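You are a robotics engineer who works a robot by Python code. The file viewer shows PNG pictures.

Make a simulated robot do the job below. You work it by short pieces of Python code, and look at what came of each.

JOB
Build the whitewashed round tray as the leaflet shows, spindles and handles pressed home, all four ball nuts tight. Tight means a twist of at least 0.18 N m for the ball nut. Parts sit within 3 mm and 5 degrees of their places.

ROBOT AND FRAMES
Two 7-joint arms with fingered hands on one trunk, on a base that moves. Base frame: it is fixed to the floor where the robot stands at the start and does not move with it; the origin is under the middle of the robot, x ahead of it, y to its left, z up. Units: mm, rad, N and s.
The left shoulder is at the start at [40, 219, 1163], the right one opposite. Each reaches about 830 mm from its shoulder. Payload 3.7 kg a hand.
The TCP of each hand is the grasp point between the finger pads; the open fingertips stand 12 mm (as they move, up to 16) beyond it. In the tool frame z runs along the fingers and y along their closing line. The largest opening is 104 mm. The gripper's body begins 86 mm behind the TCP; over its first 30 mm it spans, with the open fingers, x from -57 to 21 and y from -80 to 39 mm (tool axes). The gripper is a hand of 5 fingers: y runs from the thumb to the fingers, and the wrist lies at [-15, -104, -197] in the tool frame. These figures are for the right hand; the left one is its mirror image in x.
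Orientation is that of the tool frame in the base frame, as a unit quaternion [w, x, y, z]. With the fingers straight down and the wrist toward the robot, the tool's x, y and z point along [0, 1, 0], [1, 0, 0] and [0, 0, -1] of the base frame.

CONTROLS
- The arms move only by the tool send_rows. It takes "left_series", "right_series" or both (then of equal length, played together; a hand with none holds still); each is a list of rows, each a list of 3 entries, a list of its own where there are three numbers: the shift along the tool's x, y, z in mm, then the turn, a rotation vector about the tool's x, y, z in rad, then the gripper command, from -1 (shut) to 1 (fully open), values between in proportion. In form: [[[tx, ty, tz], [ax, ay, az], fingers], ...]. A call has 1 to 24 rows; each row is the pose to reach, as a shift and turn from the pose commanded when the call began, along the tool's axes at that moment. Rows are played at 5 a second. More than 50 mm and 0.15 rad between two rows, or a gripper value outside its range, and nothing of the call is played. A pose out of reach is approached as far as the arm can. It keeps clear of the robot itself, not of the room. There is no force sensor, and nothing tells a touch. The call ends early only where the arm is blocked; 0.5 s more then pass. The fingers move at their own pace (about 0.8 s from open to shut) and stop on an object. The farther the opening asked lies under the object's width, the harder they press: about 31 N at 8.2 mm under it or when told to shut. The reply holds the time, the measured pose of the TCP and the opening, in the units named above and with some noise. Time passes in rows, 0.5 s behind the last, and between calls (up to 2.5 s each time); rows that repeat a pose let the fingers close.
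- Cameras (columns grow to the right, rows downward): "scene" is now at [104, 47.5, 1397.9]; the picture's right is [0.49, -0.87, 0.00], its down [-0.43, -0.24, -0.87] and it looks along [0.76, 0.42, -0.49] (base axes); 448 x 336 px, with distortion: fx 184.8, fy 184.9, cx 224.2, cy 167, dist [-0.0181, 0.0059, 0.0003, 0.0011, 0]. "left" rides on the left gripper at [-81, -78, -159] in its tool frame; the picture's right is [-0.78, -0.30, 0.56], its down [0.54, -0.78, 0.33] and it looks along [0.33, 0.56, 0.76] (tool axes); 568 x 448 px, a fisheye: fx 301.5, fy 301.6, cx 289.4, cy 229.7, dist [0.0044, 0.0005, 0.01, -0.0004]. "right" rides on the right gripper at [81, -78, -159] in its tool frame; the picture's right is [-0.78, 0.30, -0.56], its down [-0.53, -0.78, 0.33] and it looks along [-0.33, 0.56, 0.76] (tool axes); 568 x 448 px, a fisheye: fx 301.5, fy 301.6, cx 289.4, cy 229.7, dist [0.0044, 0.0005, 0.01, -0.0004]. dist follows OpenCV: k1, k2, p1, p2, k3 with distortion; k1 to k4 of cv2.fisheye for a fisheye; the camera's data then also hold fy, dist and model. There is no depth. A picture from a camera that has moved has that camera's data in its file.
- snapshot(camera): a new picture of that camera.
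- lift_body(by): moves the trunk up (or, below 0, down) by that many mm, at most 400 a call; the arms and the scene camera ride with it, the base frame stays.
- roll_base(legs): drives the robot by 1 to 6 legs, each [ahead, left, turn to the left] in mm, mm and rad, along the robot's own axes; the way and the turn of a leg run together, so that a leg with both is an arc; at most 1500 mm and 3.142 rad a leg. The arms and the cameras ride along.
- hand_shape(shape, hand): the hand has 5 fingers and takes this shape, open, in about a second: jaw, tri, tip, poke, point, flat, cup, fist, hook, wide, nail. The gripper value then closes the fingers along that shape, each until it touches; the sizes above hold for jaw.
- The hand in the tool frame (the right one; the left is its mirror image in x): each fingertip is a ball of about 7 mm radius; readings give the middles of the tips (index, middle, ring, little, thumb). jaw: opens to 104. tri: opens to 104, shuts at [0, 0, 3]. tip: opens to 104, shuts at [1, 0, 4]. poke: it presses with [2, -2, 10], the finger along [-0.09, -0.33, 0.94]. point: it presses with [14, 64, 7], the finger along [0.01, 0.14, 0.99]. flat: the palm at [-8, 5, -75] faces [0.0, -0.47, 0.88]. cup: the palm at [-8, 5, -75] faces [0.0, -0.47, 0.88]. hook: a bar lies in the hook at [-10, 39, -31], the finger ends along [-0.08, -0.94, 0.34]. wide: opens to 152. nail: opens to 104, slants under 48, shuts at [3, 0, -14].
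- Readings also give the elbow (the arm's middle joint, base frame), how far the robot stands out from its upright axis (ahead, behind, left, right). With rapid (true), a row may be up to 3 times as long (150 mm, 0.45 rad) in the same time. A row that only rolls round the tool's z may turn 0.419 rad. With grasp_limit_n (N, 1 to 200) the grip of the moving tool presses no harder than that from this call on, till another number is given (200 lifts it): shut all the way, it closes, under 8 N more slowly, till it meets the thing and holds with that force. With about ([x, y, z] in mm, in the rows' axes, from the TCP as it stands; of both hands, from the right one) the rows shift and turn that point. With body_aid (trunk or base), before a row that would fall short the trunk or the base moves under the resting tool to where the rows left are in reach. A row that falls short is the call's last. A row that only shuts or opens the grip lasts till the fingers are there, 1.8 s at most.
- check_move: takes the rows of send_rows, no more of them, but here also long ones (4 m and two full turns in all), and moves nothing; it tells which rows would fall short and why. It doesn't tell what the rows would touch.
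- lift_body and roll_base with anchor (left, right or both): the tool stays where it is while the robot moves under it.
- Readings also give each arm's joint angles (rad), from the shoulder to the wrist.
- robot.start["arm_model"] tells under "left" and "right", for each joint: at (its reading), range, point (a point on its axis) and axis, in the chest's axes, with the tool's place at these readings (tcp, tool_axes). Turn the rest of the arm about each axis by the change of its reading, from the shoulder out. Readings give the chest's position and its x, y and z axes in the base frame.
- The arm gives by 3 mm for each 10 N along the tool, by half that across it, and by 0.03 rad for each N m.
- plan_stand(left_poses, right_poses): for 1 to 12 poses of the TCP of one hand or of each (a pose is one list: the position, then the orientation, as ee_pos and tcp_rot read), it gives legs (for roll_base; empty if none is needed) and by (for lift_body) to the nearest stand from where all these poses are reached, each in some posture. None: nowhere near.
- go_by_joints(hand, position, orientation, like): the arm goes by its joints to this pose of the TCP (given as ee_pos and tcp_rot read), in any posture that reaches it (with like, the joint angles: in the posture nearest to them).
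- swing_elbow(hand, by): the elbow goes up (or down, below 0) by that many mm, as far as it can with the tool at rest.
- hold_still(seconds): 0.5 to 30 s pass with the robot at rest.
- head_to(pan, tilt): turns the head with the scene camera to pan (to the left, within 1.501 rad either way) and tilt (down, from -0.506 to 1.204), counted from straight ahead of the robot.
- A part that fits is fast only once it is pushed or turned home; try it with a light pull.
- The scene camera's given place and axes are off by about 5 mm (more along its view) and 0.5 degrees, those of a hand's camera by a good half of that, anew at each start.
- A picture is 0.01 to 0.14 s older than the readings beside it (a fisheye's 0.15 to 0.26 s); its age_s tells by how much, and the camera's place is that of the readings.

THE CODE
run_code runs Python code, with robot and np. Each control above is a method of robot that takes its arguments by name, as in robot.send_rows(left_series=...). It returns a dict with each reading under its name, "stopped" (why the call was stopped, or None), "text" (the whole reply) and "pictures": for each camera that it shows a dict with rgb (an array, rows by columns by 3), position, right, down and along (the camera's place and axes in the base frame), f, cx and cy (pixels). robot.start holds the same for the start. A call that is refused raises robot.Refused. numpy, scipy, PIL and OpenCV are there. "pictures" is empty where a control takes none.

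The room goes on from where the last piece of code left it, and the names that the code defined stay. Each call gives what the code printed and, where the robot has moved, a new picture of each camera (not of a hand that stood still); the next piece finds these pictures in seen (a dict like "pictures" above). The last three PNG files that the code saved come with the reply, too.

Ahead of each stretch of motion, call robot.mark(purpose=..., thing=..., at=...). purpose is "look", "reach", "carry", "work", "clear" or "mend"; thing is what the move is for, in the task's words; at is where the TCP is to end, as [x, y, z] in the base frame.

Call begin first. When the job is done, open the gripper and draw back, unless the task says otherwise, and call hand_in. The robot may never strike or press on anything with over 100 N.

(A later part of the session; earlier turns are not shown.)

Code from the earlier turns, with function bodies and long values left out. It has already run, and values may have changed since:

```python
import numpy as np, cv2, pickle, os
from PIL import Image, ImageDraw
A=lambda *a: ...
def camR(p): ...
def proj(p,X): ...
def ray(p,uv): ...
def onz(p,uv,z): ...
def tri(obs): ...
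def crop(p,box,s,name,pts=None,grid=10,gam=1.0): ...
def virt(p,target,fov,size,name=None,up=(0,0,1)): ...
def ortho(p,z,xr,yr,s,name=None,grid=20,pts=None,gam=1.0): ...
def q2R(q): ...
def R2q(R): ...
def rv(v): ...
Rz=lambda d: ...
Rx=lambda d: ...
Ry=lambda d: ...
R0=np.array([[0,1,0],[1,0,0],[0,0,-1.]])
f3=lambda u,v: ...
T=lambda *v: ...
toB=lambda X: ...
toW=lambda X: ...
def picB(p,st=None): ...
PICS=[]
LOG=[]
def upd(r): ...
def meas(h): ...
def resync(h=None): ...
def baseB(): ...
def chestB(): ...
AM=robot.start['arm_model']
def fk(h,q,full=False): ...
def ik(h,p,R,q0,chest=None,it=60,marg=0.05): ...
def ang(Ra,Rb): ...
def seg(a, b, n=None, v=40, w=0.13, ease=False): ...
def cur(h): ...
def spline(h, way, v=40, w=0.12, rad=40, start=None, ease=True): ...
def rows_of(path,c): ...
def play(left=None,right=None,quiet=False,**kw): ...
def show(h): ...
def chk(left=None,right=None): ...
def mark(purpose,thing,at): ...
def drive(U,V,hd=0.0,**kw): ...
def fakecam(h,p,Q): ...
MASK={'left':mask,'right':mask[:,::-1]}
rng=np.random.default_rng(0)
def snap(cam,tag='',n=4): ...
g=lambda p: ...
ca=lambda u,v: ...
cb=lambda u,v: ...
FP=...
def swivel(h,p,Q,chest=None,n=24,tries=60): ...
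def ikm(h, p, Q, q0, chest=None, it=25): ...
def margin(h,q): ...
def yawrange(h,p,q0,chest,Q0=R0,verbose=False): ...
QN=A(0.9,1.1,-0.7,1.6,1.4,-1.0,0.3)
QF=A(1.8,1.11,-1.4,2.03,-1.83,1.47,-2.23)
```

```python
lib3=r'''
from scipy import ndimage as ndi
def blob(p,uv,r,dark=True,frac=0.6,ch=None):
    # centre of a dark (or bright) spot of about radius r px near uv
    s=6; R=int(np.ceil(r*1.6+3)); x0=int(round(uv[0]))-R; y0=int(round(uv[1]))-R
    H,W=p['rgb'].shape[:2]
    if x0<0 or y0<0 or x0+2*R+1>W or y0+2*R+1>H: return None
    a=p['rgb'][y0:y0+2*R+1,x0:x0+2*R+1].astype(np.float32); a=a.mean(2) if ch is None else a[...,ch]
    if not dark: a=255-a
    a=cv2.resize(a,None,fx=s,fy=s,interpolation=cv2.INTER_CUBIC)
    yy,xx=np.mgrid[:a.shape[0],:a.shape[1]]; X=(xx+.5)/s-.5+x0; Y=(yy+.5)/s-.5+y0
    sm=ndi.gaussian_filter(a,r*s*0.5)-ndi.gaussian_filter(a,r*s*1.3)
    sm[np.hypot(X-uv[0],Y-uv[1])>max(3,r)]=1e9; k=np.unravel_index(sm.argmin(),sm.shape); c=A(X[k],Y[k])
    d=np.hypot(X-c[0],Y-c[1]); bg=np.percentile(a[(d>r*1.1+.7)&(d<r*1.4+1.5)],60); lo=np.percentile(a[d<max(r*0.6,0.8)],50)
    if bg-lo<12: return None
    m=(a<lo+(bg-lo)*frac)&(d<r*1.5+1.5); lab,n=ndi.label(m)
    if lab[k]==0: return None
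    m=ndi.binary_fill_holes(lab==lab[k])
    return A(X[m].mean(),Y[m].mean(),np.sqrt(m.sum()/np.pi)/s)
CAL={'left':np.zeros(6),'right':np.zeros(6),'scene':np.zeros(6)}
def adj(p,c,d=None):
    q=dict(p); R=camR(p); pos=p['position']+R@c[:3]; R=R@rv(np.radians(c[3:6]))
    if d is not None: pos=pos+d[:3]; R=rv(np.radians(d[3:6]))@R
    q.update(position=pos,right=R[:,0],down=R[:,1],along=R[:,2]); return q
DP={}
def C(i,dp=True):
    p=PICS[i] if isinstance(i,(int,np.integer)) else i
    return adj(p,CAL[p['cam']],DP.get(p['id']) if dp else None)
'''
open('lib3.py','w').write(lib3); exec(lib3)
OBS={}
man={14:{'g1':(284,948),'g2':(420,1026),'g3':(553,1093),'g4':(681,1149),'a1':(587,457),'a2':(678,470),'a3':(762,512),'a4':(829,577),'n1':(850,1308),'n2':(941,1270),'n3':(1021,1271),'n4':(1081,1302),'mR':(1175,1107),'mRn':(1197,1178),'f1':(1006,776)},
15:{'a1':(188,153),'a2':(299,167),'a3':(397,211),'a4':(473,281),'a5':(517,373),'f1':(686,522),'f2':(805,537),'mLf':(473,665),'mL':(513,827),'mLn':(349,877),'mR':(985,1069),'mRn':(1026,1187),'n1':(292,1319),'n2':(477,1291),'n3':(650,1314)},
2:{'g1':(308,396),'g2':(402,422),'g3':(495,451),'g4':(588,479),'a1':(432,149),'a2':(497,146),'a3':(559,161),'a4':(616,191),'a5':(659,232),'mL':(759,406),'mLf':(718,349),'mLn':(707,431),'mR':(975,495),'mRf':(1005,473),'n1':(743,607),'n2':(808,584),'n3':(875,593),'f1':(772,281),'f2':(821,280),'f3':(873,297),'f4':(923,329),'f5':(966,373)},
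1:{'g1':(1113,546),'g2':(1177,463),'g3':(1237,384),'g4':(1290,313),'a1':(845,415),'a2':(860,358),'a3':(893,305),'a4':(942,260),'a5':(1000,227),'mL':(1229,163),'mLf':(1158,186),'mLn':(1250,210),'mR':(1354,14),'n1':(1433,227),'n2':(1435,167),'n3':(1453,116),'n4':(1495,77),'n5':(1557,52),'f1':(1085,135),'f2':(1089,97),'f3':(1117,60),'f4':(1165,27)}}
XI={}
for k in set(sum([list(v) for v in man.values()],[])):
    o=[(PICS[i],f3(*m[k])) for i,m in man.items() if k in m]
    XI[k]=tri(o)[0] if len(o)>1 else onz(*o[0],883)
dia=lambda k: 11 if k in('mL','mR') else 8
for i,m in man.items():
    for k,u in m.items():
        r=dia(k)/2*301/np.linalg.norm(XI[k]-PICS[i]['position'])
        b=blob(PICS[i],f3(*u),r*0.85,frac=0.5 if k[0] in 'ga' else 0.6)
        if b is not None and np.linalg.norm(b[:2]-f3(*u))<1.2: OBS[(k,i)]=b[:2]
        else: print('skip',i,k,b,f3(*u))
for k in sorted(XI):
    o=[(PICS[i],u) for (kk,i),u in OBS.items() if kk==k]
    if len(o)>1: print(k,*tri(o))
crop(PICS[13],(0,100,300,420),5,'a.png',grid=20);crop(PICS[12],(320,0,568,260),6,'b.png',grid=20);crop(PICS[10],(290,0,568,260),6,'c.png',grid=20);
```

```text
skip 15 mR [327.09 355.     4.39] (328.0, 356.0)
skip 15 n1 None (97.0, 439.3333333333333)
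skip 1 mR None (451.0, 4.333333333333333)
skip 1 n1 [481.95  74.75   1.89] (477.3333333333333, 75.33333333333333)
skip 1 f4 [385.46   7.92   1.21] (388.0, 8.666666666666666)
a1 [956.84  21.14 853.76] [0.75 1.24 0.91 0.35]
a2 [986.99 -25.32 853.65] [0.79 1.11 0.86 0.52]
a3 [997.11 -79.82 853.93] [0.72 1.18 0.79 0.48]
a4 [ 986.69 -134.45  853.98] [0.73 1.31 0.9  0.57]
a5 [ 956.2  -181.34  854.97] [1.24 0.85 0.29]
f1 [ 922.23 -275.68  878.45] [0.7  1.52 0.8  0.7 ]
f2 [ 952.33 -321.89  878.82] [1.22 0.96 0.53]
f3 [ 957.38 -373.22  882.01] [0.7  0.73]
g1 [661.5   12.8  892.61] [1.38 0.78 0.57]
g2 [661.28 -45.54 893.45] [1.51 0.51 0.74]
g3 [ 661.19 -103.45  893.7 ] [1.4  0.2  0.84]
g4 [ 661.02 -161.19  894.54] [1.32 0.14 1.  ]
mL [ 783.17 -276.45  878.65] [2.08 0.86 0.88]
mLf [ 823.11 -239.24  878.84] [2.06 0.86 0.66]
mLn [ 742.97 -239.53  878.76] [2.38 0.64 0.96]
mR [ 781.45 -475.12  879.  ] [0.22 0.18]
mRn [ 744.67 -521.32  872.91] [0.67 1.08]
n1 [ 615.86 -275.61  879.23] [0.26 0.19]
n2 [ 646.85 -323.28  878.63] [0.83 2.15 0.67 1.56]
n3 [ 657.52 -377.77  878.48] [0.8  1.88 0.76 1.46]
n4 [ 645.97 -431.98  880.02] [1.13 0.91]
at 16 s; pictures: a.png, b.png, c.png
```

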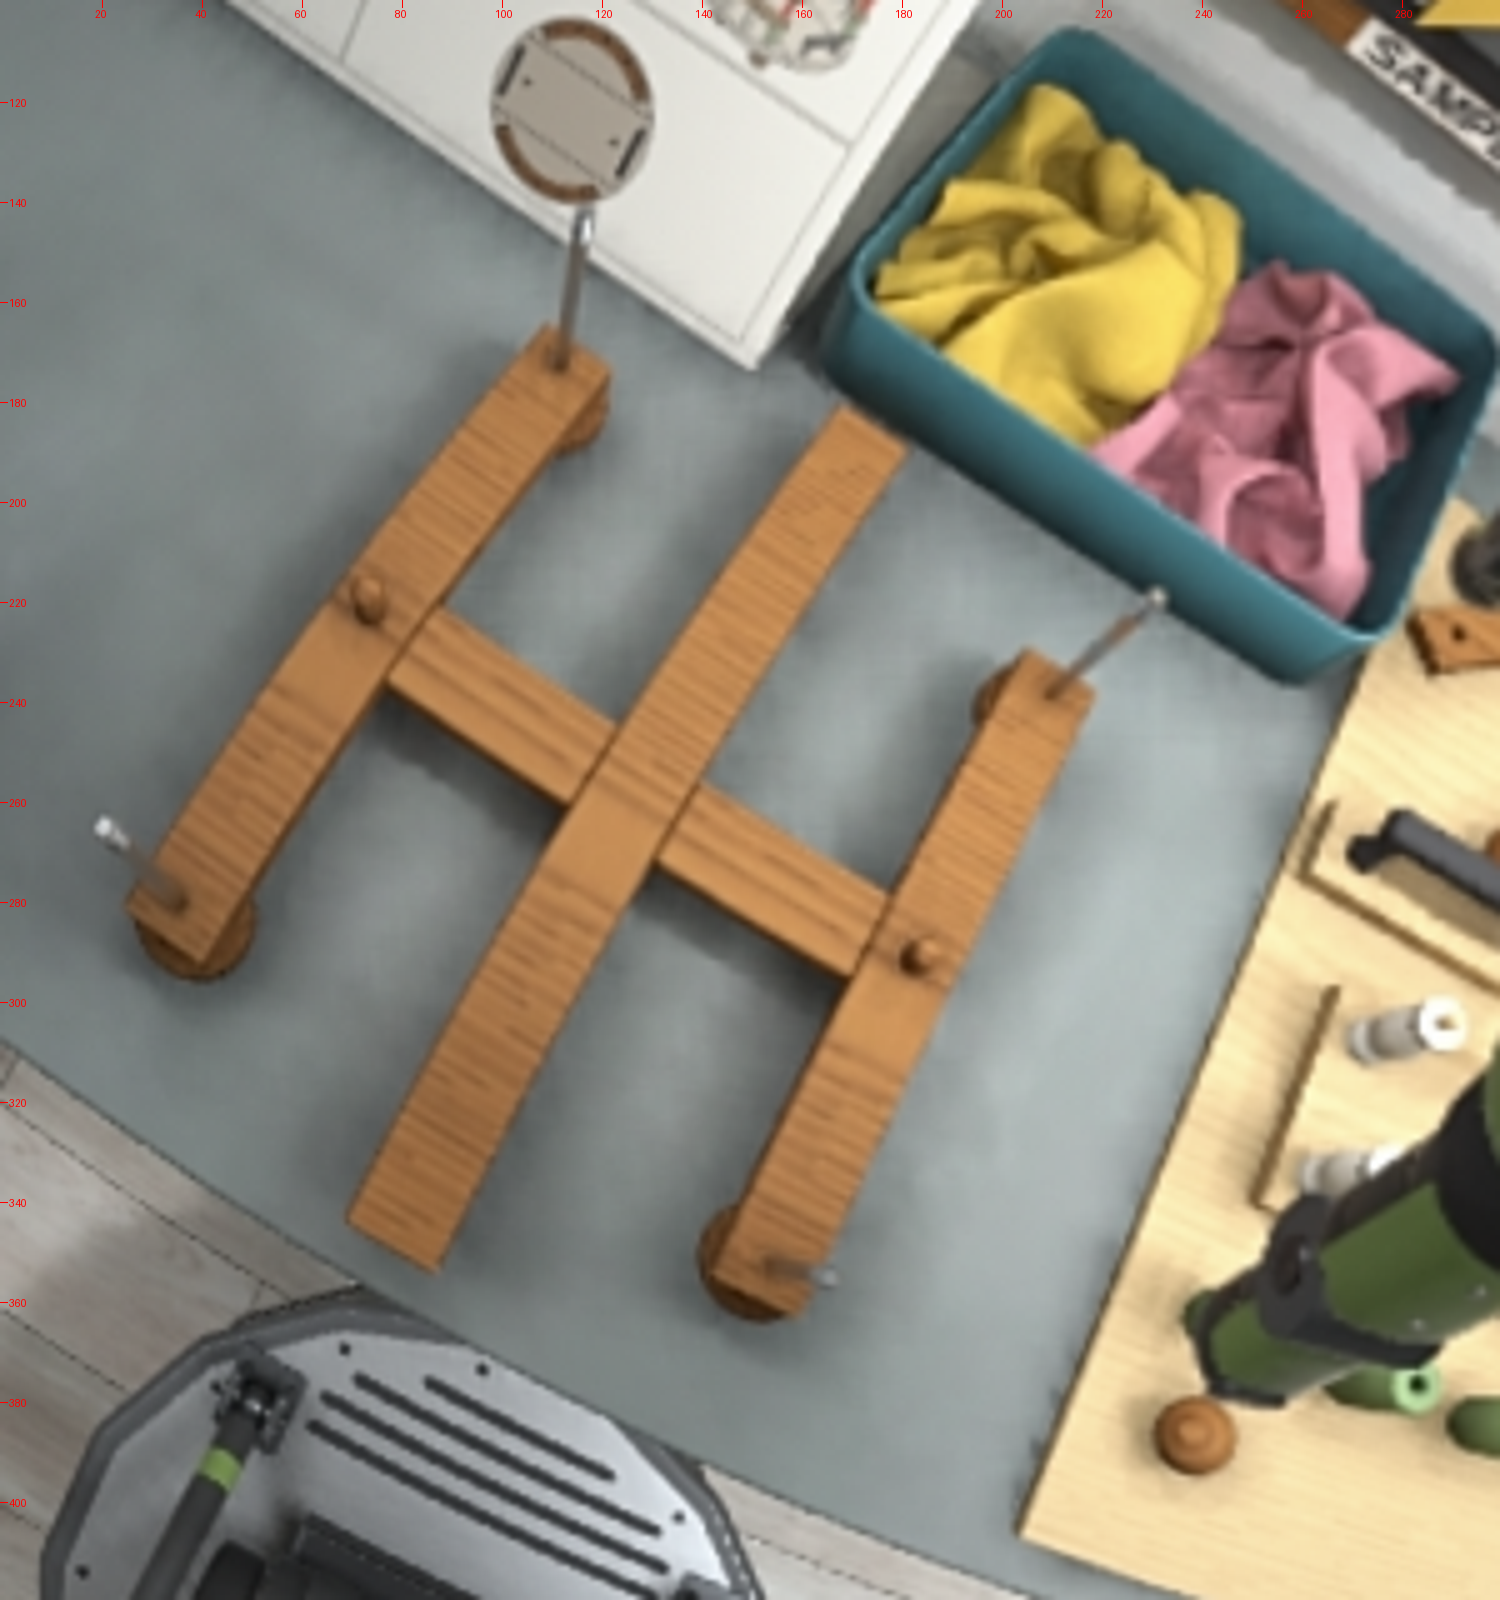

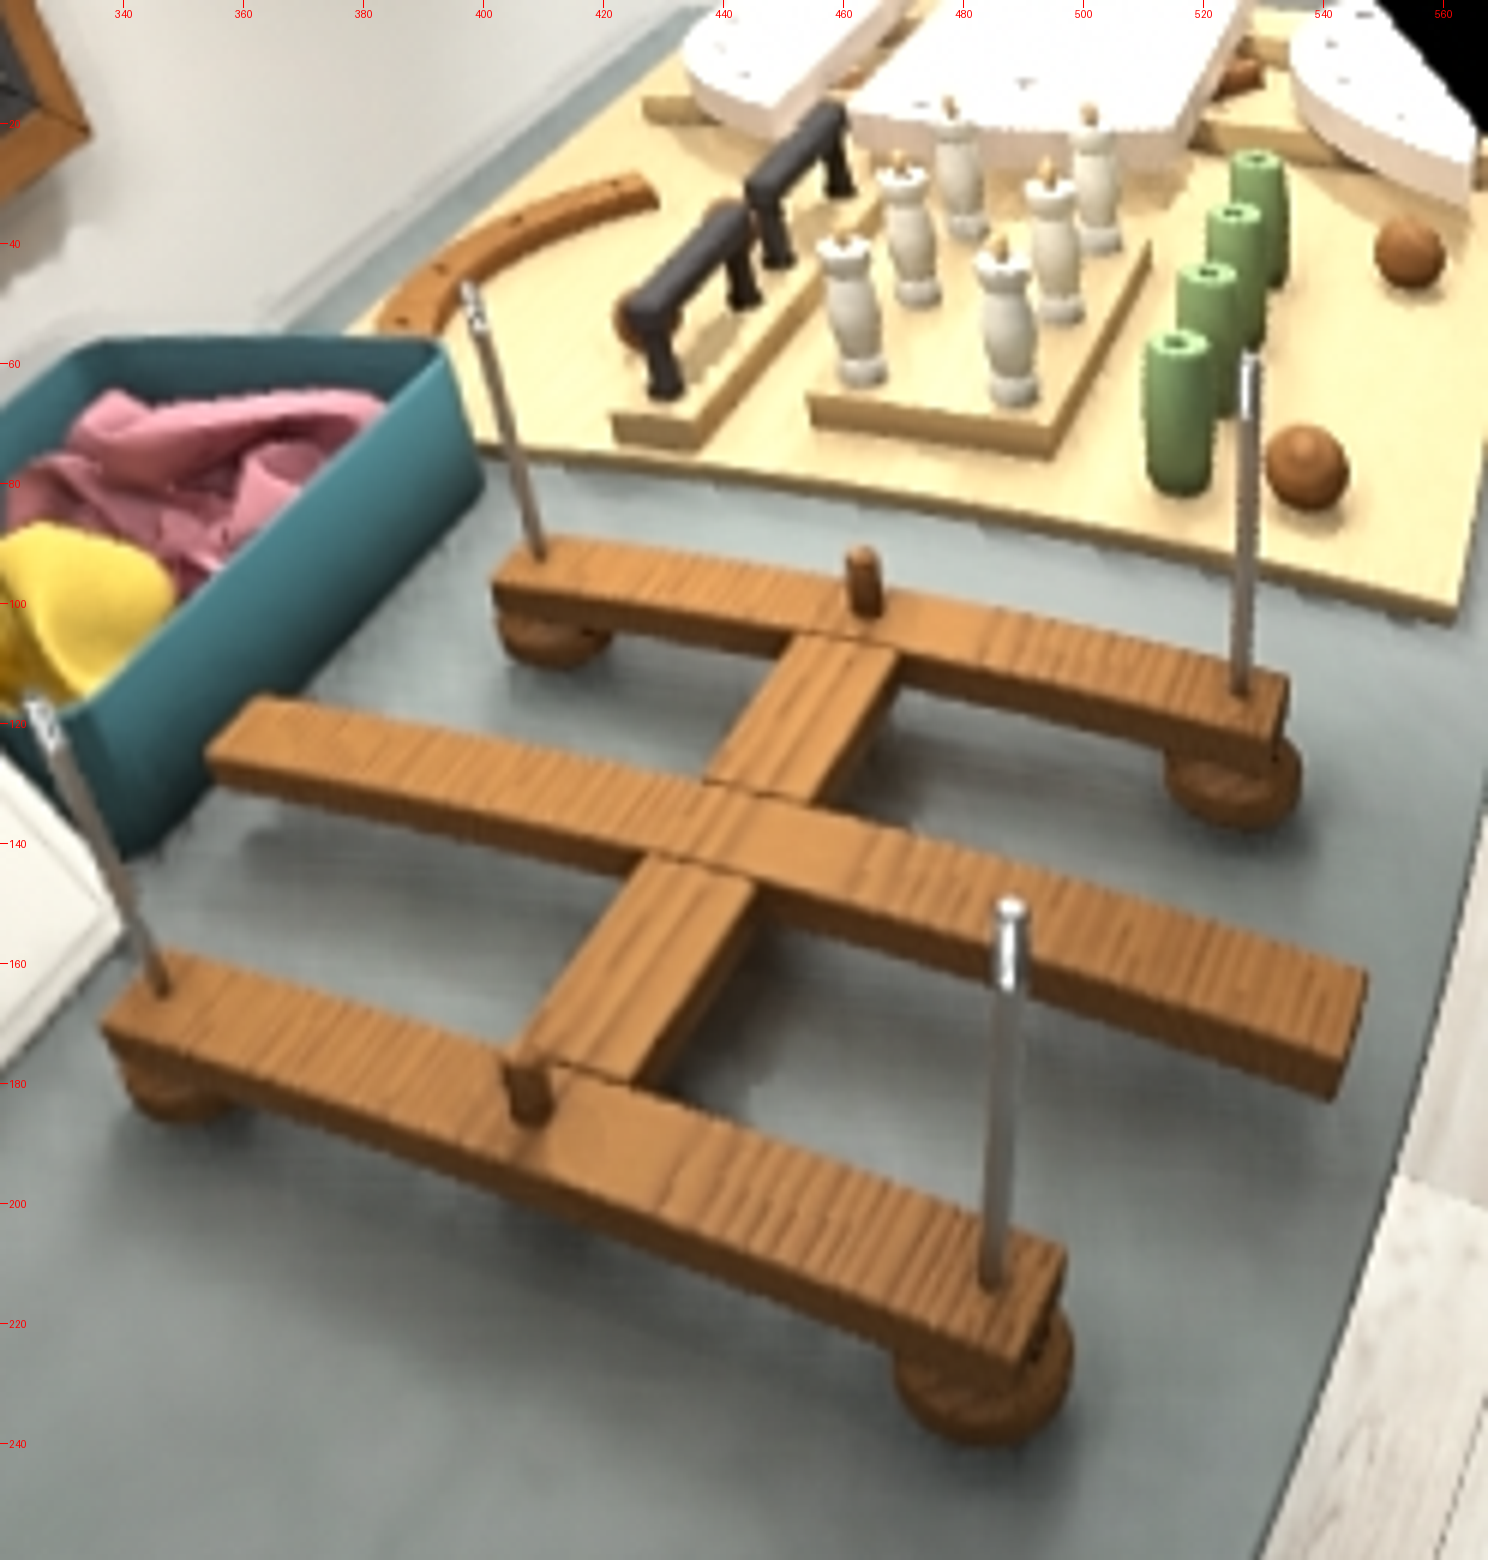

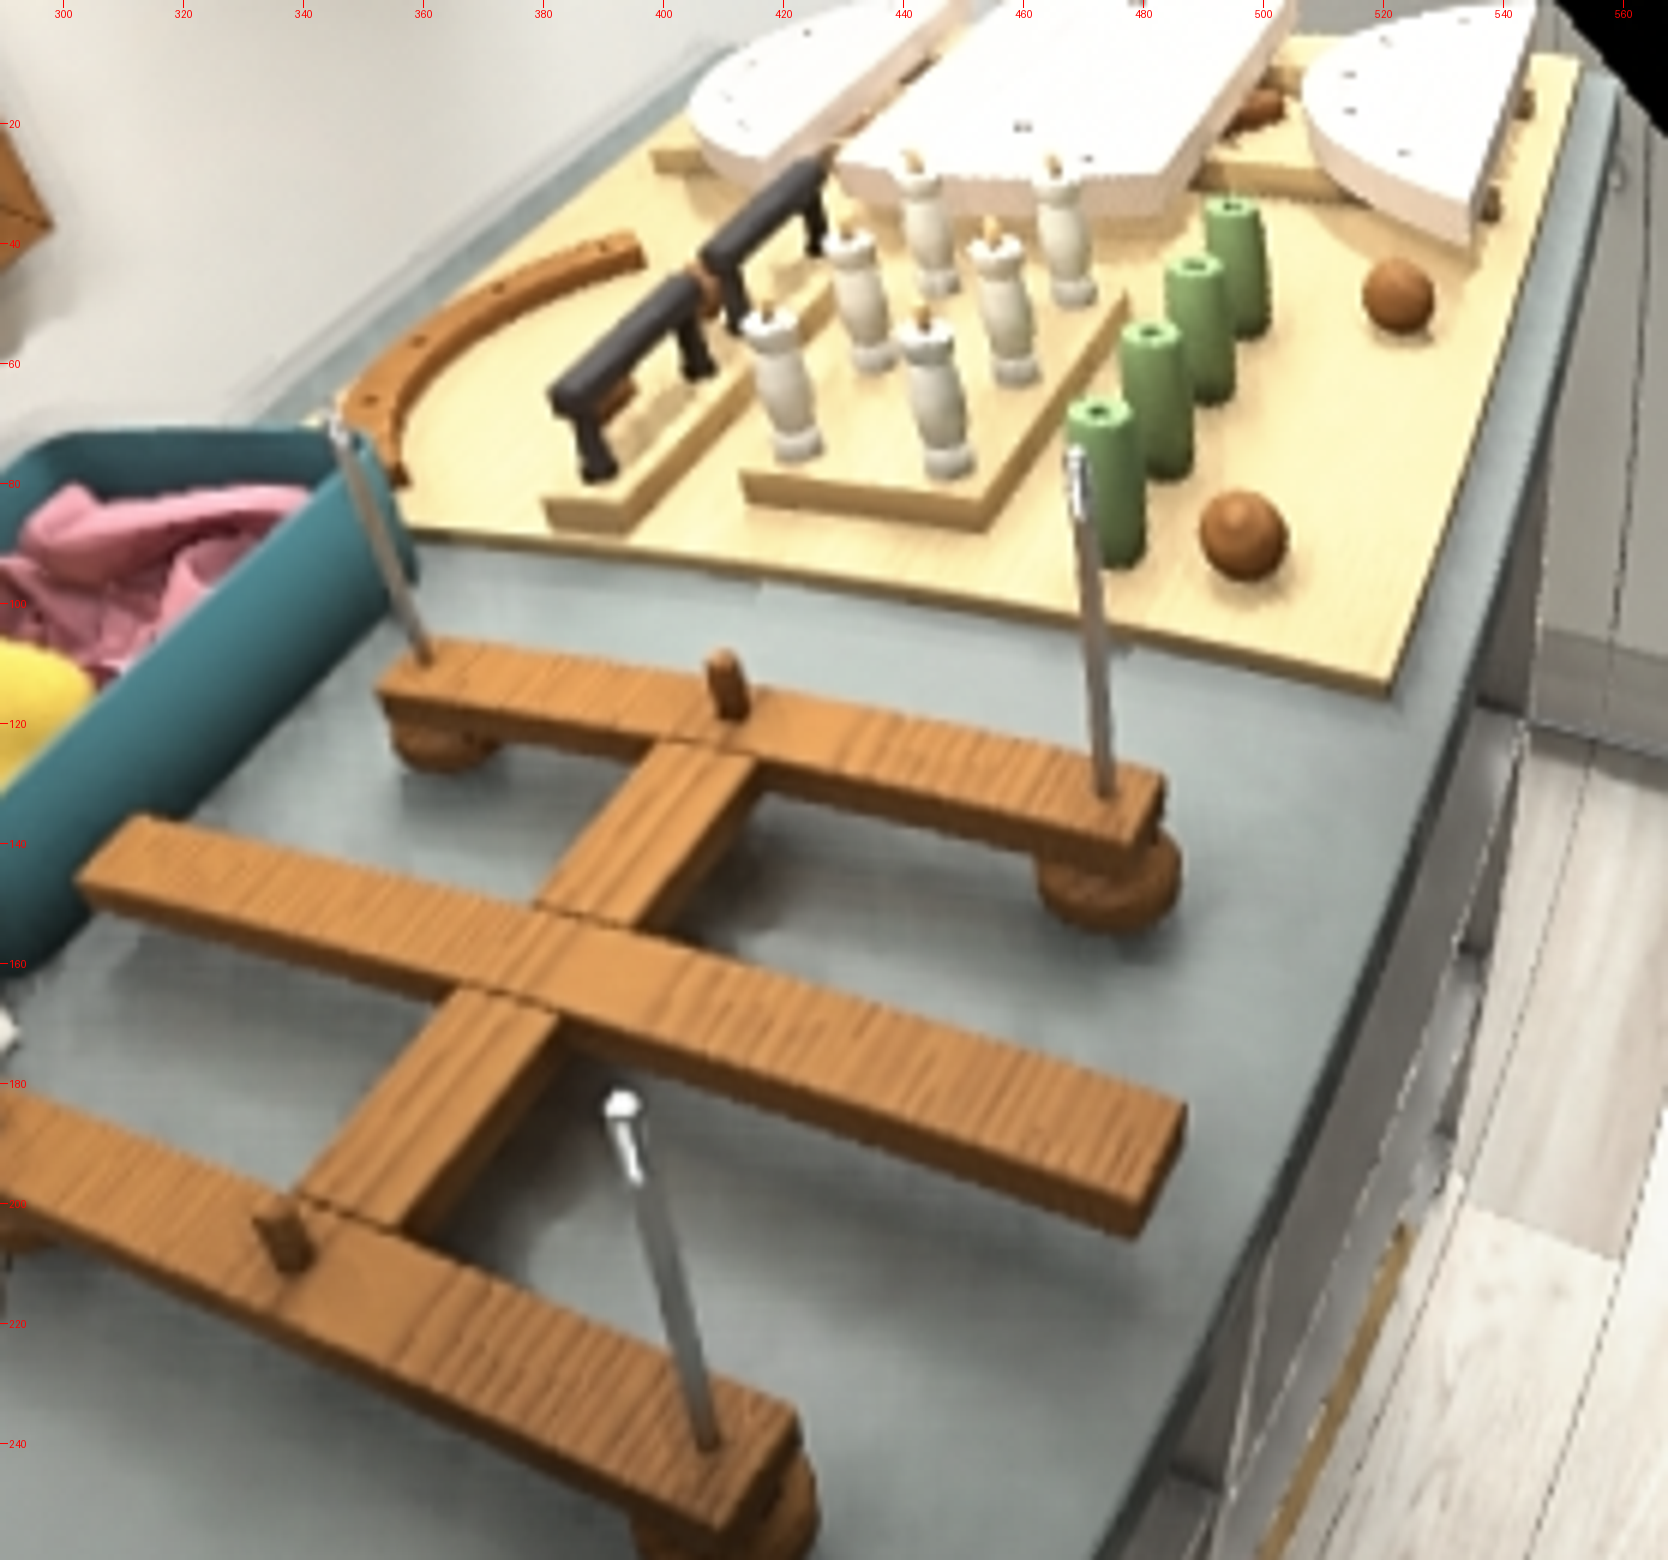

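```python
lib4=r'''
from scipy.sparse import lil_matrix
SIG={}; XP={}
def visible(p,uv,m=6):
    uv=np.atleast_2d(uv); H,W=p['rgb'].shape[:2]
    ok=(uv[:,0]>m)&(uv[:,0]<W-m)&(uv[:,1]>m)&(uv[:,1]<H-m)
    if p['cam']!='scene':
        ok&=np.hypot(uv[:,0]-289,uv[:,1]-230)<325; i=uv[ok].round().astype(int); ok[ok]=MASK[p['cam']][i[:,1],i[:,0]]==0
    return ok.all()
def patch(p,X,e1,e2,half,step):
    g=np.arange(-half,half+1)*step; u,v=np.meshgrid(g,g)
    m=proj(p,(X+u[...,None]*e1+v[...,None]*e2).reshape(-1,3)).reshape(len(g),len(g),2).astype(np.float32)
    return cv2.remap(cv2.cvtColor(p['rgb'],cv2.COLOR_RGB2GRAY).astype(np.float32),m[...,0],m[...,1],cv2.INTER_CUBIC),m
def match(ref,p,X,e1,e2,size=14,search=7,step=0.5):
    h=int(size/step); s=int(search/step)
    a,ma=patch(ref,X,e1,e2,h,step); b,mb=patch(p,X,e1,e2,h+s,step)
    if not visible(p,mb[s:-s:8,s:-s:8].reshape(-1,2)) or not visible(ref,ma[::8,::8].reshape(-1,2)): return None
    r=cv2.matchTemplate(b,a,cv2.TM_CCOEFF_NORMED); k=np.unravel_index(r.argmax(),r.shape)
    if min(k)<1 or max(k)>=2*s: return None
    w=r[k[0]-1:k[0]+2,k[1]-1:k[1]+2]; g=A(w[1,2]-w[1,0],w[2,1]-w[0,1])/2
    Hs=np.array([[w[1,2]+w[1,0]-2*w[1,1],(w[2,2]+w[0,0]-w[0,2]-w[2,0])/4],[0,w[2,1]+w[0,1]-2*w[1,1]]]); Hs[1,0]=Hs[0,1]
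    ev=np.linalg.eigvalsh(-Hs)
    if ev[0]<=0: return None
    d=(A(k[1],k[0])-s-np.linalg.solve(Hs,g))*step
    return proj(p,X+d[0]*e1+d[1]*e2),r.max(),ev[0]/step**2,d
def BA(ids=None,sp=0.5,sr=0.06,groups=None,verbose=True):
    cnt={}
    for (k,i) in OBS:
        if ids is None or i in ids: cnt[k]=cnt.get(k,0)+1
    keys=sorted(k for k in cnt if cnt[k]>1); ki={k:n for n,k in enumerate(keys)}
    pics=sorted({i for (k,i) in OBS if k in ki and (ids is None or i in ids)}); cams=['left','right','scene']
    D={i:(np.array([ki[k] for (k,j) in OBS if j==i and k in ki]),np.array([u for (k,j),u in OBS.items() if j==i and k in ki]),np.array([SIG.get((k,j),0.25) for (k,j) in OBS if j==i and k in ki])) for i in pics}
    n0=18+6*len(pics)
    x0=np.r_[np.concatenate([CAL[c] for c in cams]),np.concatenate([DP.get(i,np.zeros(6)) for i in pics]),np.concatenate([XP[k] for k in keys])]
    def f(x):
        X=x[n0:].reshape(-1,3); o=[x[:18]/np.r_[[3,3,3,.3,.3,.3]*2,5,5,8,.5,.5,.5],x[18:n0]/np.tile([sp]*3+[sr]*3,len(pics))]
        for n,i in enumerate(pics):
            c=cams.index(PICS[i]['cam']); p=adj(PICS[i],x[6*c:6*c+6],x[18+6*n:24+6*n]); j,u,s=D[i]
            r=(proj(p,X[j])-u)/s[:,None]; a=np.linalg.norm(r,axis=1,keepdims=True)+1e-9
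            o.append((r*np.sqrt(4*np.log1p(a*a/4))/a).ravel())
        return np.concatenate(o)
    m=len(f(x0)); S=lil_matrix((m,len(x0)),dtype=int); S[np.arange(n0),np.arange(n0)]=1; r=n0
    for n,i in enumerate(pics):
        c=cams.index(PICS[i]['cam'])
        for j in D[i][0]:
            S[r:r+2,6*c:6*c+6]=1; S[r:r+2,18+6*n:24+6*n]=1; S[r:r+2,n0+3*j:n0+3*j+3]=1; r+=2
    from scipy.optimize._numdiff import approx_derivative,group_columns
    S=S.tocsr(); grp=group_columns(S); x=x0; lam=1e-4; c0=(f(x)**2).sum()
    for it in range(40):
        J=approx_derivative(f,x,method='2-point',abs_step=1e-4,sparsity=(S,grp)); Hh=(J.T@J).toarray(); g=J.T@f(x)
        for t in range(8):
            dx=-np.linalg.solve(Hh+lam*np.diag(np.diag(Hh))*1e-2+1e-6*np.eye(len(x)),g); c1=(f(x+dx)**2).sum()
            if c1<c0: break
            lam*=10
        if c1>=c0: break
        x=x+dx; lam/=5; done=c0-c1<0.01; c0=c1
        if done: break
    sd=np.sqrt(np.diag(np.linalg.inv(Hh+1e-6*np.eye(len(x)))))
    for c,k in enumerate(cams): CAL[k]=x[6*c:6*c+6].copy()
    for n,i in enumerate(pics): DP[i]=x[18+6*n:24+6*n].copy()
    for k in keys: XP[k]=x[n0+3*ki[k]:n0+3*ki[k]+3].copy()
    if verbose:
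        print('cost',c0,'n',m)
        for c,k in enumerate(cams): print(k,CAL[k],'+-',sd[6*c:6*c+6])
        for i in pics:
            j,u,s=D[i]; e=np.linalg.norm(proj(C(i),x[n0:].reshape(-1,3)[j])-u,axis=1); print(i,PICS[i]['cam'],len(j),'med %.2f max %.2f'%(np.median(e),e.max()),DP[i])
'''
open('lib4.py','w').write(lib4); exec(lib4)
def addman(i,box,s,d,sig=0.5):
    for k,(u,v) in d.items():
        OBS[(k,i)]=A(box[0]+(u+.5)/s-.5,box[1]+(v+.5)/s-.5); SIG[(k,i)]=sig
addman(5,(0,80),6,{k:v[0] for k,v in FP.items()}); addman(4,(180,60),4,{k:v[1] for k,v in FP.items()})
addman(13,(0,100),5,{'rodNL':(103,826),'rodNR':(829,1277),'rodFL':(586,210),'rodFR':(1158,596),'bNL':(179,899),'bNR':(773,1267),'bFL':(563,362),'bFR':(1055,691),'pegL':(368,586),'pegR':(926,949),'c1':(346,1218),'c2':(438,1270),'c3':(841,406),'c4':(909,451),'x1':(617,729),'x2':(653,858),'x3':(891,897),'x4':(386,677),'g2':(1417,1384),'a1':(1459,634),'bA':(1195,1436)})
addman(12,(320,0),6,{'rodNL':(1011,906),'rodNR':(1250,358),'rodFL':(36,701),'rodFR':(470,287),'bNL':(993,1280),'bNR':(1241,689),'bFL':(162,990),'bFR':(540,553),'pegL':(521,1064),'pegR':(860,552),'c1':(1336,1067),'c2':(1367,972),'c3':(206,752),'c4':(258,698),'x1':(647,853),'x2':(812,799),'x3':(795,633),'x4':(633,1081),'g1':(1177,343),'g2':(1208,273),'g3':(1234,213),'g4':(1257,160),'bA':(1307,467),'bB':(1410,254),'a1':(403,321),'a2':(440,268),'a3':(516,220),'mL':(1024,82)})
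addman(10,(290,0),6,{'rodNL':(621,1103),'rodNR':(1075,456),'bNL':(707,1441),'bNR':(1106,790),'bFR':(425,659),'pegR':(721,656),'c1':(1139,1206),'c2':(1187,1103),'c3':(75,877),'c4':(137,816),'x1':(455,986),'x2':(639,923),'x3':(655,738),'x4':(400,1229),'g1':(1099,411),'g2':(1149,332),'g3':(1194,265),'g4':(1232,207),'bA':(1243,536),'bB':(1399,295),'a1':(372,401),'a2':(418,340),'a3':(499,288),'mL':(1022,127),'mLn':(1088,159),'n1':(1404,153),'n2':(1350,110),'n3':(1349,74)})
addman(14,(0,0),3,{'rodFR':(224,330),'bFR':(225,457),'pegR':(70,617),'c3':(137,283),'c4':(172,312),'bA':(255,1050),'bB':(651,1267)},0.7)
addman(5,(180,150),5,{'g1':(255,804),'g2':(406,883),'a1':(475,181),'a2':(578,196),'bA':(180,933),'bB':(613,1166),'n1':(828,1206),'n2':(919,1164),'n3':(1001,1169),'n4':(1064,1216),'n5':(1107,1294)},0.35)
addman(2,(0,0),3,{'bA':(292,493),'bB':(591,598),'rodNR':(24,312),'rodFR':(206,76),'pegR':(126,272)},0.7)
addman(1,(0,0),3,{'bA':(1197,605),'bB':(1401,359),'rodNR':(922,787),'pegR':(885,712)},0.7)
addman(15,(0,0),3,{'mR':(985,1069),'n1':(292,1319)},0.5)
for k in {k for k,i in OBS}:
    o=[(PICS[i],u) for (kk,i),u in OBS.items() if kk==k]
    if len(o)>1: XP[k]=tri(o)[0]
BA()
TRc=tri([(C(7),(511,18)),(C(13),(246,29))]); BRc=tri([(C(4),cb(782,381)),(C(13),(150.2,173.5)),(C(5),ca(843,313))]); print(TRc,BRc,onz(C(7),(316,298),BRc[0][2]))
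for k in sorted(XP): print(k,XP[k],end='; ')
```

```text
cost 295.97814226984866 n 488
left [ 0.33 -1.01  2.83  0.32 -0.06  0.19] +- [1.64 1.48 1.54 0.11 0.1  0.08]
right [ 2.8   3.9  -5.85  0.27  0.15 -0.  ] +- [1.58 1.64 1.58 0.08 0.09 0.08]
scene [0. 0. 0. 0. 0. 0.] +- [5.  5.  8.  0.5 0.5 0.5]
1 left 23 med 0.07 max 3.50 [ 0.01 -0.16  0.21 -0.03 -0.03  0.01]
2 right 24 med 0.08 max 3.01 [-0.13  0.03  0.63  0.02 -0.07 -0.02]
4 left 18 med 0.29 max 1.12 [ 0.18 -0.05 -0.14 -0.   -0.01  0.02]
5 right 29 med 0.24 max 3.44 [-0.35 -0.05 -0.13 -0.06  0.07  0.05]
10 left 28 med 0.29 max 15.91 [ 0.2   0.14 -0.18  0.03 -0.01  0.01]
12 left 28 med 0.21 max 14.51 [-0.25  0.09 -0.02  0.02  0.02 -0.05]
13 right 21 med 0.27 max 0.72 [-0.21 -0.25  0.34 -0.03  0.02  0.  ]
14 right 22 med 0.09 max 1.32 [ 0.99 -0.39 -0.48 -0.01 -0.06 -0.01]
15 right 15 med 0.05 max 11.63 [-0.45  0.65 -0.24  0.06  0.03 -0.02]
(array([1023.08,  313.29, 1106.91]), array([0.54, 0.41])) (array([881.49, 311.76, 843.95]), array([0.5 , 0.51, 0.18])) [882.8  733.76 843.95]
a1 [951.35  18.97 862.53]; a2 [959.94 -26.07 886.64]; a3 [992.01 -81.21 862.3 ]; a4 [ 981.98 -135.48  862.1 ]; a5 [ 951.63 -181.94  862.53]; bA [618.34   5.33 861.2 ]; bB [ 603.7  -185.79  861.59]; bFL [822.74 360.39 876.38]; bFR [821.91 158.75 877.59]; bNL [612.23 360.37 876.28]; bNR [612.24 157.61 876.67]; c1 [562.52 273.26 872.99]; c2 [562.56 243.79 873.71]; c3 [871.26 274.01 875.32]; c4 [871.86 245.37 874.68]; f1 [ 918.87 -276.46  885.13]; f2 [ 948.84 -322.42  885.27]; f3 [ 958.96 -376.4   885.62]; g1 [659.2   11.28 899.08]; g2 [659.32 -46.69 899.23]; g3 [ 659.5 -104.5  899.1]; g4 [ 659.64 -162.33  899.28]; mL [ 779.95 -276.76  884.69]; mLf [ 819.71 -239.62  885.08]; mLn [ 739.81 -239.86  884.75]; mR [ 779.93 -476.99  885.83]; mRn [ 740.37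 -514.68  885.42]; n1 [ 614.21 -277.61  884.38]; n2 [ 644.56 -323.73  884.58]; n3 [ 655.2  -378.01  884.44]; n4 [ 644.84 -431.81  884.57]; n5 [ 613.9  -475.74  886.47]; pegL [717.94 360.6  890.74]; pegR [716.76 159.03 893.92]; rodFL [821.41 360.31 965.47]; rodFR [821.23 158.92 966.75]; rodNL [612.28 359.99 967.36]; rodNR [612.46 158.63 967.15]; x1 [730.81 274.38 874.14]; x2 [701.1  243.56 877.04]; x3 [731.8  173.62 874.32]; x4 [701.86 343.87 875.18];
at 16 s; pictures: none, as the robot has not moved
```

```python
XP['a2']=A(981.5,-27,862.3)
def prune(th=1.5):
    for (k,i),u in list(OBS.items()):
        if k in XP:
            e=np.linalg.norm(proj(C(i),XP[k])-u)
            if e>th: print('drop',k,i,round(e,1),end='; '); del OBS[(k,i)]
prune(2.0)
def autoplane(tag,pts,e1,e2,ref,ids,size,search=5,step=0.5,mins=0.8,sig=0.2,mincurv=0.004):
    n=0
    for j,X in enumerate(pts):
        k='%s%d'%(tag,j); X=XP.get(k,X); got={}
        for i in ids:
            if i==ref: continue
            m=match(C(ref),C(i),X,e1,e2,size,search,step)
            if m is not None and m[1]>mins and m[2]>mincurv: got[i]=m[0]
        if got:
            got[ref]=proj(C(ref),X); XP[k]=X
            for i,u in got.items(): OBS[(k,i)]=u; SIG[(k,i)]=sig*(2 if PICS[i]['cam']=='scene' else 1); n+=1
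    print(tag,n)
e2=TRc[0]-BRc[0]; e2[1]=0; LH=np.linalg.norm(e2); e2/=LH; e1=A(0,1,0)
autoplane('lf',[BRc[0]+e1*v+e2*h for v in (50,110,160,210,260,310,365) for h in (45,115,195,255,280)],e1,e2,7,[4,8,10,12,13,14,1,9,11],22,search=7,step=0.7)
# wall picture
print(tri([(C(13),(343,166)),(C(14),f3(778,228)),(C(1),f3(688,290))]),tri([(C(13),(332,88)),(C(1),f3(455,345)),(C(8),(307,46))]))
Xs=tri([(C(13),(332,88)),(C(1),f3(455,345)),(C(8),(307,46))])[0]
autoplane('wp',[Xs+A(0,v,h) for v in (-80,-40,0,40,80) for h in (-80,-40,0,40,80)],A(0,1,0),A(0,0,1),13,[1,8,14,4,10,12,11,9],18,search=7,step=0.8,mins=0.85)
autoplane('fr',[A(u,v,875.5) for u in (640,680,760,795) for v in (159,259,360)]+[A(717,210,875.5),A(717,310,875.5),A(585,259,875.5),A(850,259,875.5)],A(1,0,0),A(0,1,0),13,[4,8,10,12,14,2,1],11,search=3,step=0.4,mins=0.75)
BA(); prune(1.2); BA()
for k in sorted(XP):
    if k[:2] not in('lf','wp'): print(k,XP[k],end='; ')
```

```text
drop a1 12 8.6; drop a2 12 10.5; drop a3 12 14.5; drop a1 10 8.9; drop a2 10 12.6; drop a3 10 15.9; lf 133
(array([1066.72,   11.19,  977.52]), array([1.14, 1.12, 0.53])) (array([1035.2 ,  150.42, 1113.55]), array([0.67, 0.46, 1.11]))
wp 53
fr 87
cost 245.98648582021926 n 1040
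left [-1.05 -0.84  3.41  0.31  0.01  0.19] +- [1.07 1.17 1.15 0.07 0.06 0.07]
right [ 2.98  2.59 -6.04  0.24  0.07 -0.02] +- [1.34 1.19 1.18 0.07 0.07 0.06]
scene [-2.03 -0.66  0.28  0.1  -0.3   0.04] +- [4.21 4.25 7.96 0.3  0.3  0.5 ]
1 left 46 med 0.09 max 1.66 [-0.12 -0.01  0.35 -0.02 -0.04  0.01]
2 right 29 med 0.08 max 1.10 [-0.3   0.11  0.78  0.02 -0.07 -0.02]
4 left 56 med 0.06 max 1.60 [ 0.59 -0.   -0.46  0.02  0.   -0.03]
5 right 29 med 0.26 max 1.20 [-0.28  0.15 -0.02 -0.07  0.06  0.05]
7 left 32 med 0.04 max 0.11 [-0.35 -0.14  0.53 -0.03 -0.    0.03]
8 right 40 med 0.06 max 0.34 [-0.45 -0.44 -0.02 -0.04  0.04  0.  ]
9 scene 1 med 0.06 max 0.06 [-0.01  0.02  0.01  0.    0.    0.  ]
10 left 62 med 0.12 max 1.54 [ 0.31  0.08 -0.32  0.03 -0.03  0.01]
12 left 64 med 0.08 max 0.78 [-0.32 -0.02 -0.25  0.    0.05 -0.04]
13 right 76 med 0.10 max 0.97 [ 0.1  -0.12  0.47  0.01  0.    0.02]
14 right 25 med 0.11 max 0.97 [ 1.14 -0.3  -0.53 -0.01 -0.08 -0.02]
15 right 15 med 0.04 max 0.33 [-0.31  0.68 -0.53  0.06  0.03 -0.03]
drop bNR 5 1.2; drop c2 4 1.2; drop x1 4 1.6; drop x1 10 1.5; drop x2 10 1.2; drop pegR 1 1.7; drop wp7 1 1.6; cost 207.54567301733562 n 1026
left [-1.07 -0.87  3.43  0.31  0.01  0.18] +- [1.07 1.17 1.15 0.07 0.06 0.07]
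right [ 2.95  2.54 -6.02  0.24  0.07 -0.03] +- [1.34 1.19 1.18 0.07 0.07 0.06]
scene [-2.03 -0.66  0.28  0.1  -0.3   0.04] +- [4.21 4.25 7.96 0.3  0.3  0.5 ]
1 left 44 med 0.09 max 1.05 [-0.11 -0.02  0.34 -0.02 -0.05  0.02]
2 right 29 med 0.08 max 1.21 [-0.3   0.12  0.79  0.02 -0.07 -0.02]
4 left 54 med 0.06 max 1.08 [ 0.58  0.02 -0.45  0.01  0.   -0.04]
5 right 28 med 0.20 max 1.03 [-0.24  0.15 -0.05 -0.06  0.06  0.05]
7 left 32 med 0.04 max 0.11 [-0.35 -0.15  0.52 -0.03 -0.    0.03]
8 right 40 med 0.06 max 0.34 [-0.46 -0.42  0.   -0.05  0.04  0.01]
9 scene 1 med 0.06 max 0.06 [-0.01  0.02  0.01  0.    0.    0.  ]
10 left 60 med 0.12 max 1.19 [ 0.31  0.08 -0.31  0.03 -0.03  0.01]
12 left 64 med 0.07 max 0.78 [-0.32 -0.02 -0.24  0.    0.05 -0.03]
13 right 76 med 0.09 max 0.92 [ 0.08 -0.14  0.48  0.01  0.    0.02]
14 right 25 med 0.11 max 0.97 [ 1.14 -0.3  -0.53 -0.01 -0.08 -0.02]
15 right 15 med 0.04 max 0.33 [-0.31  0.67 -0.53  0.06  0.03 -0.03]
a1 [952.44  20.17 862.35]; a2 [982.3  -26.09 862.35]; a3 [993.03 -80.17 862.17]; a4 [ 982.93 -134.49  862.03]; a5 [ 952.55 -180.98  862.46]; bA [619.11   6.42 861.38]; bB [ 604.45 -184.87  861.76]; bFL [823.08 361.58 876.92]; bFR [822.49 159.98 877.79]; bNL [612.84 361.62 877.14]; bNR [612.69 158.86 877.  ]; c1 [563.17 274.57 873.68]; c2 [563.41 244.79 874.18]; c3 [871.63 275.15 875.64]; c4 [872.22 246.47 874.86]; f1 [ 919.84 -275.58  885.04]; f2 [ 949.77 -321.54  885.18]; f3 [ 959.22 -375.08  885.97]; fr0 [640.77 160.43 876.18]; fr1 [640.79 260.38 876.39]; fr10 [795.63 260.6  876.66]; fr11 [795.72 361.54 876.55]; fr12 [717.78 211.09 876.48]; fr13 [717.77 311.52 876.54]; fr14 [585.69 260.46 876.68]; fr15 [850.84 260.76 876.33]; fr2 [640.62 361.47 876.47]; fr3 [680.78 160.44 876.56]; fr4 [680.89 260.47 876.26]; fr5 [680.91 361.52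 876.29]; fr6 [760.65 160.3  876.54]; fr7 [760.38 260.53 877.12]; fr8 [761.27 361.42 875.75]; fr9 [795.98 160.59 876.14]; g1 [660.01  12.31 899.23]; g2 [660.17 -45.72 899.31]; g3 [ 660.32 -103.59  899.21]; g4 [ 660.46 -161.47  899.38]; mL [ 780.83 -275.92  884.7 ]; mLf [ 820.64 -238.74  885.05]; mLn [ 740.67 -238.99  884.79]; mR [ 780.85 -476.23  885.72]; mRn [ 741.3  -514.21  885.17]; n1 [ 615.   -276.79  884.53]; n2 [ 645.35 -322.95  884.68]; n3 [ 656.01 -377.28  884.5 ]; n4 [ 645.69 -431.12  884.61]; n5 [ 614.96 -475.76  886.06]; pegL [718.41 361.83 891.35]; pegR [717.43 160.28 894.35]; rodFL [821.98 361.5  965.74]; rodFR [822.07 160.08 966.8 ]; rodNL [612.96 361.25 967.89]; rodNR [613.23 159.83 967.31]; x1 [731.58 275.76 874.98]; x2 [701.81 244.96 877.51]; x3 [732.6  175.03 874.71]; x4 [702.16 345.07 875.83];
at 16 s; pictures: none, as the robot has not moved
```

```python
def ballpts(p,X,r,n=36):
    z=X-p['position']; d=np.linalg.norm(z); z=z/d; x=np.cross(z,[0.1,0.2,1]); x/=np.linalg.norm(x); y=np.cross(z,x); a=np.linspace(0,2*np.pi,n,endpoint=False)
    return proj(p,X+(np.cos(a)[:,None]*x+np.sin(a)[:,None]*y)*r*d/np.sqrt(d*d-r*r))
p=PICS[15]; tp=p['tcp'][0]+p['tips']@p['tcp'][1].T
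ims=[]
for cam in (p,C(15,False)):
    pts=np.concatenate([ballpts(cam,x,7) for x in tp[[0,1,2,4]]])
    ims+= [crop(p,(280,190,360,250),8,None,pts=pts),crop(p,(225,335,305,395),8,None,pts=pts)]
def sheet(ims,cols,name):
    w=max(i.width for i in ims); h=max(i.height for i in ims); rows=(len(ims)+cols-1)//cols
    S=Image.new('RGB',(w*cols,h*rows))
    for n,i in enumerate(ims): S.paste(i,(w*(n%cols),h*(n//cols)))
    S.save(name)
sheet(ims,2,'a.png')
ortho(C(15),885,(550,1000),(-570,-180),3.5,'b.png',gam=2)
ortho(C(2),885,(550,1000),(-570,-180),3.5,'c.png',gam=2);
```

```text
at 16 s; pictures: a.png, b.png, c.png
```

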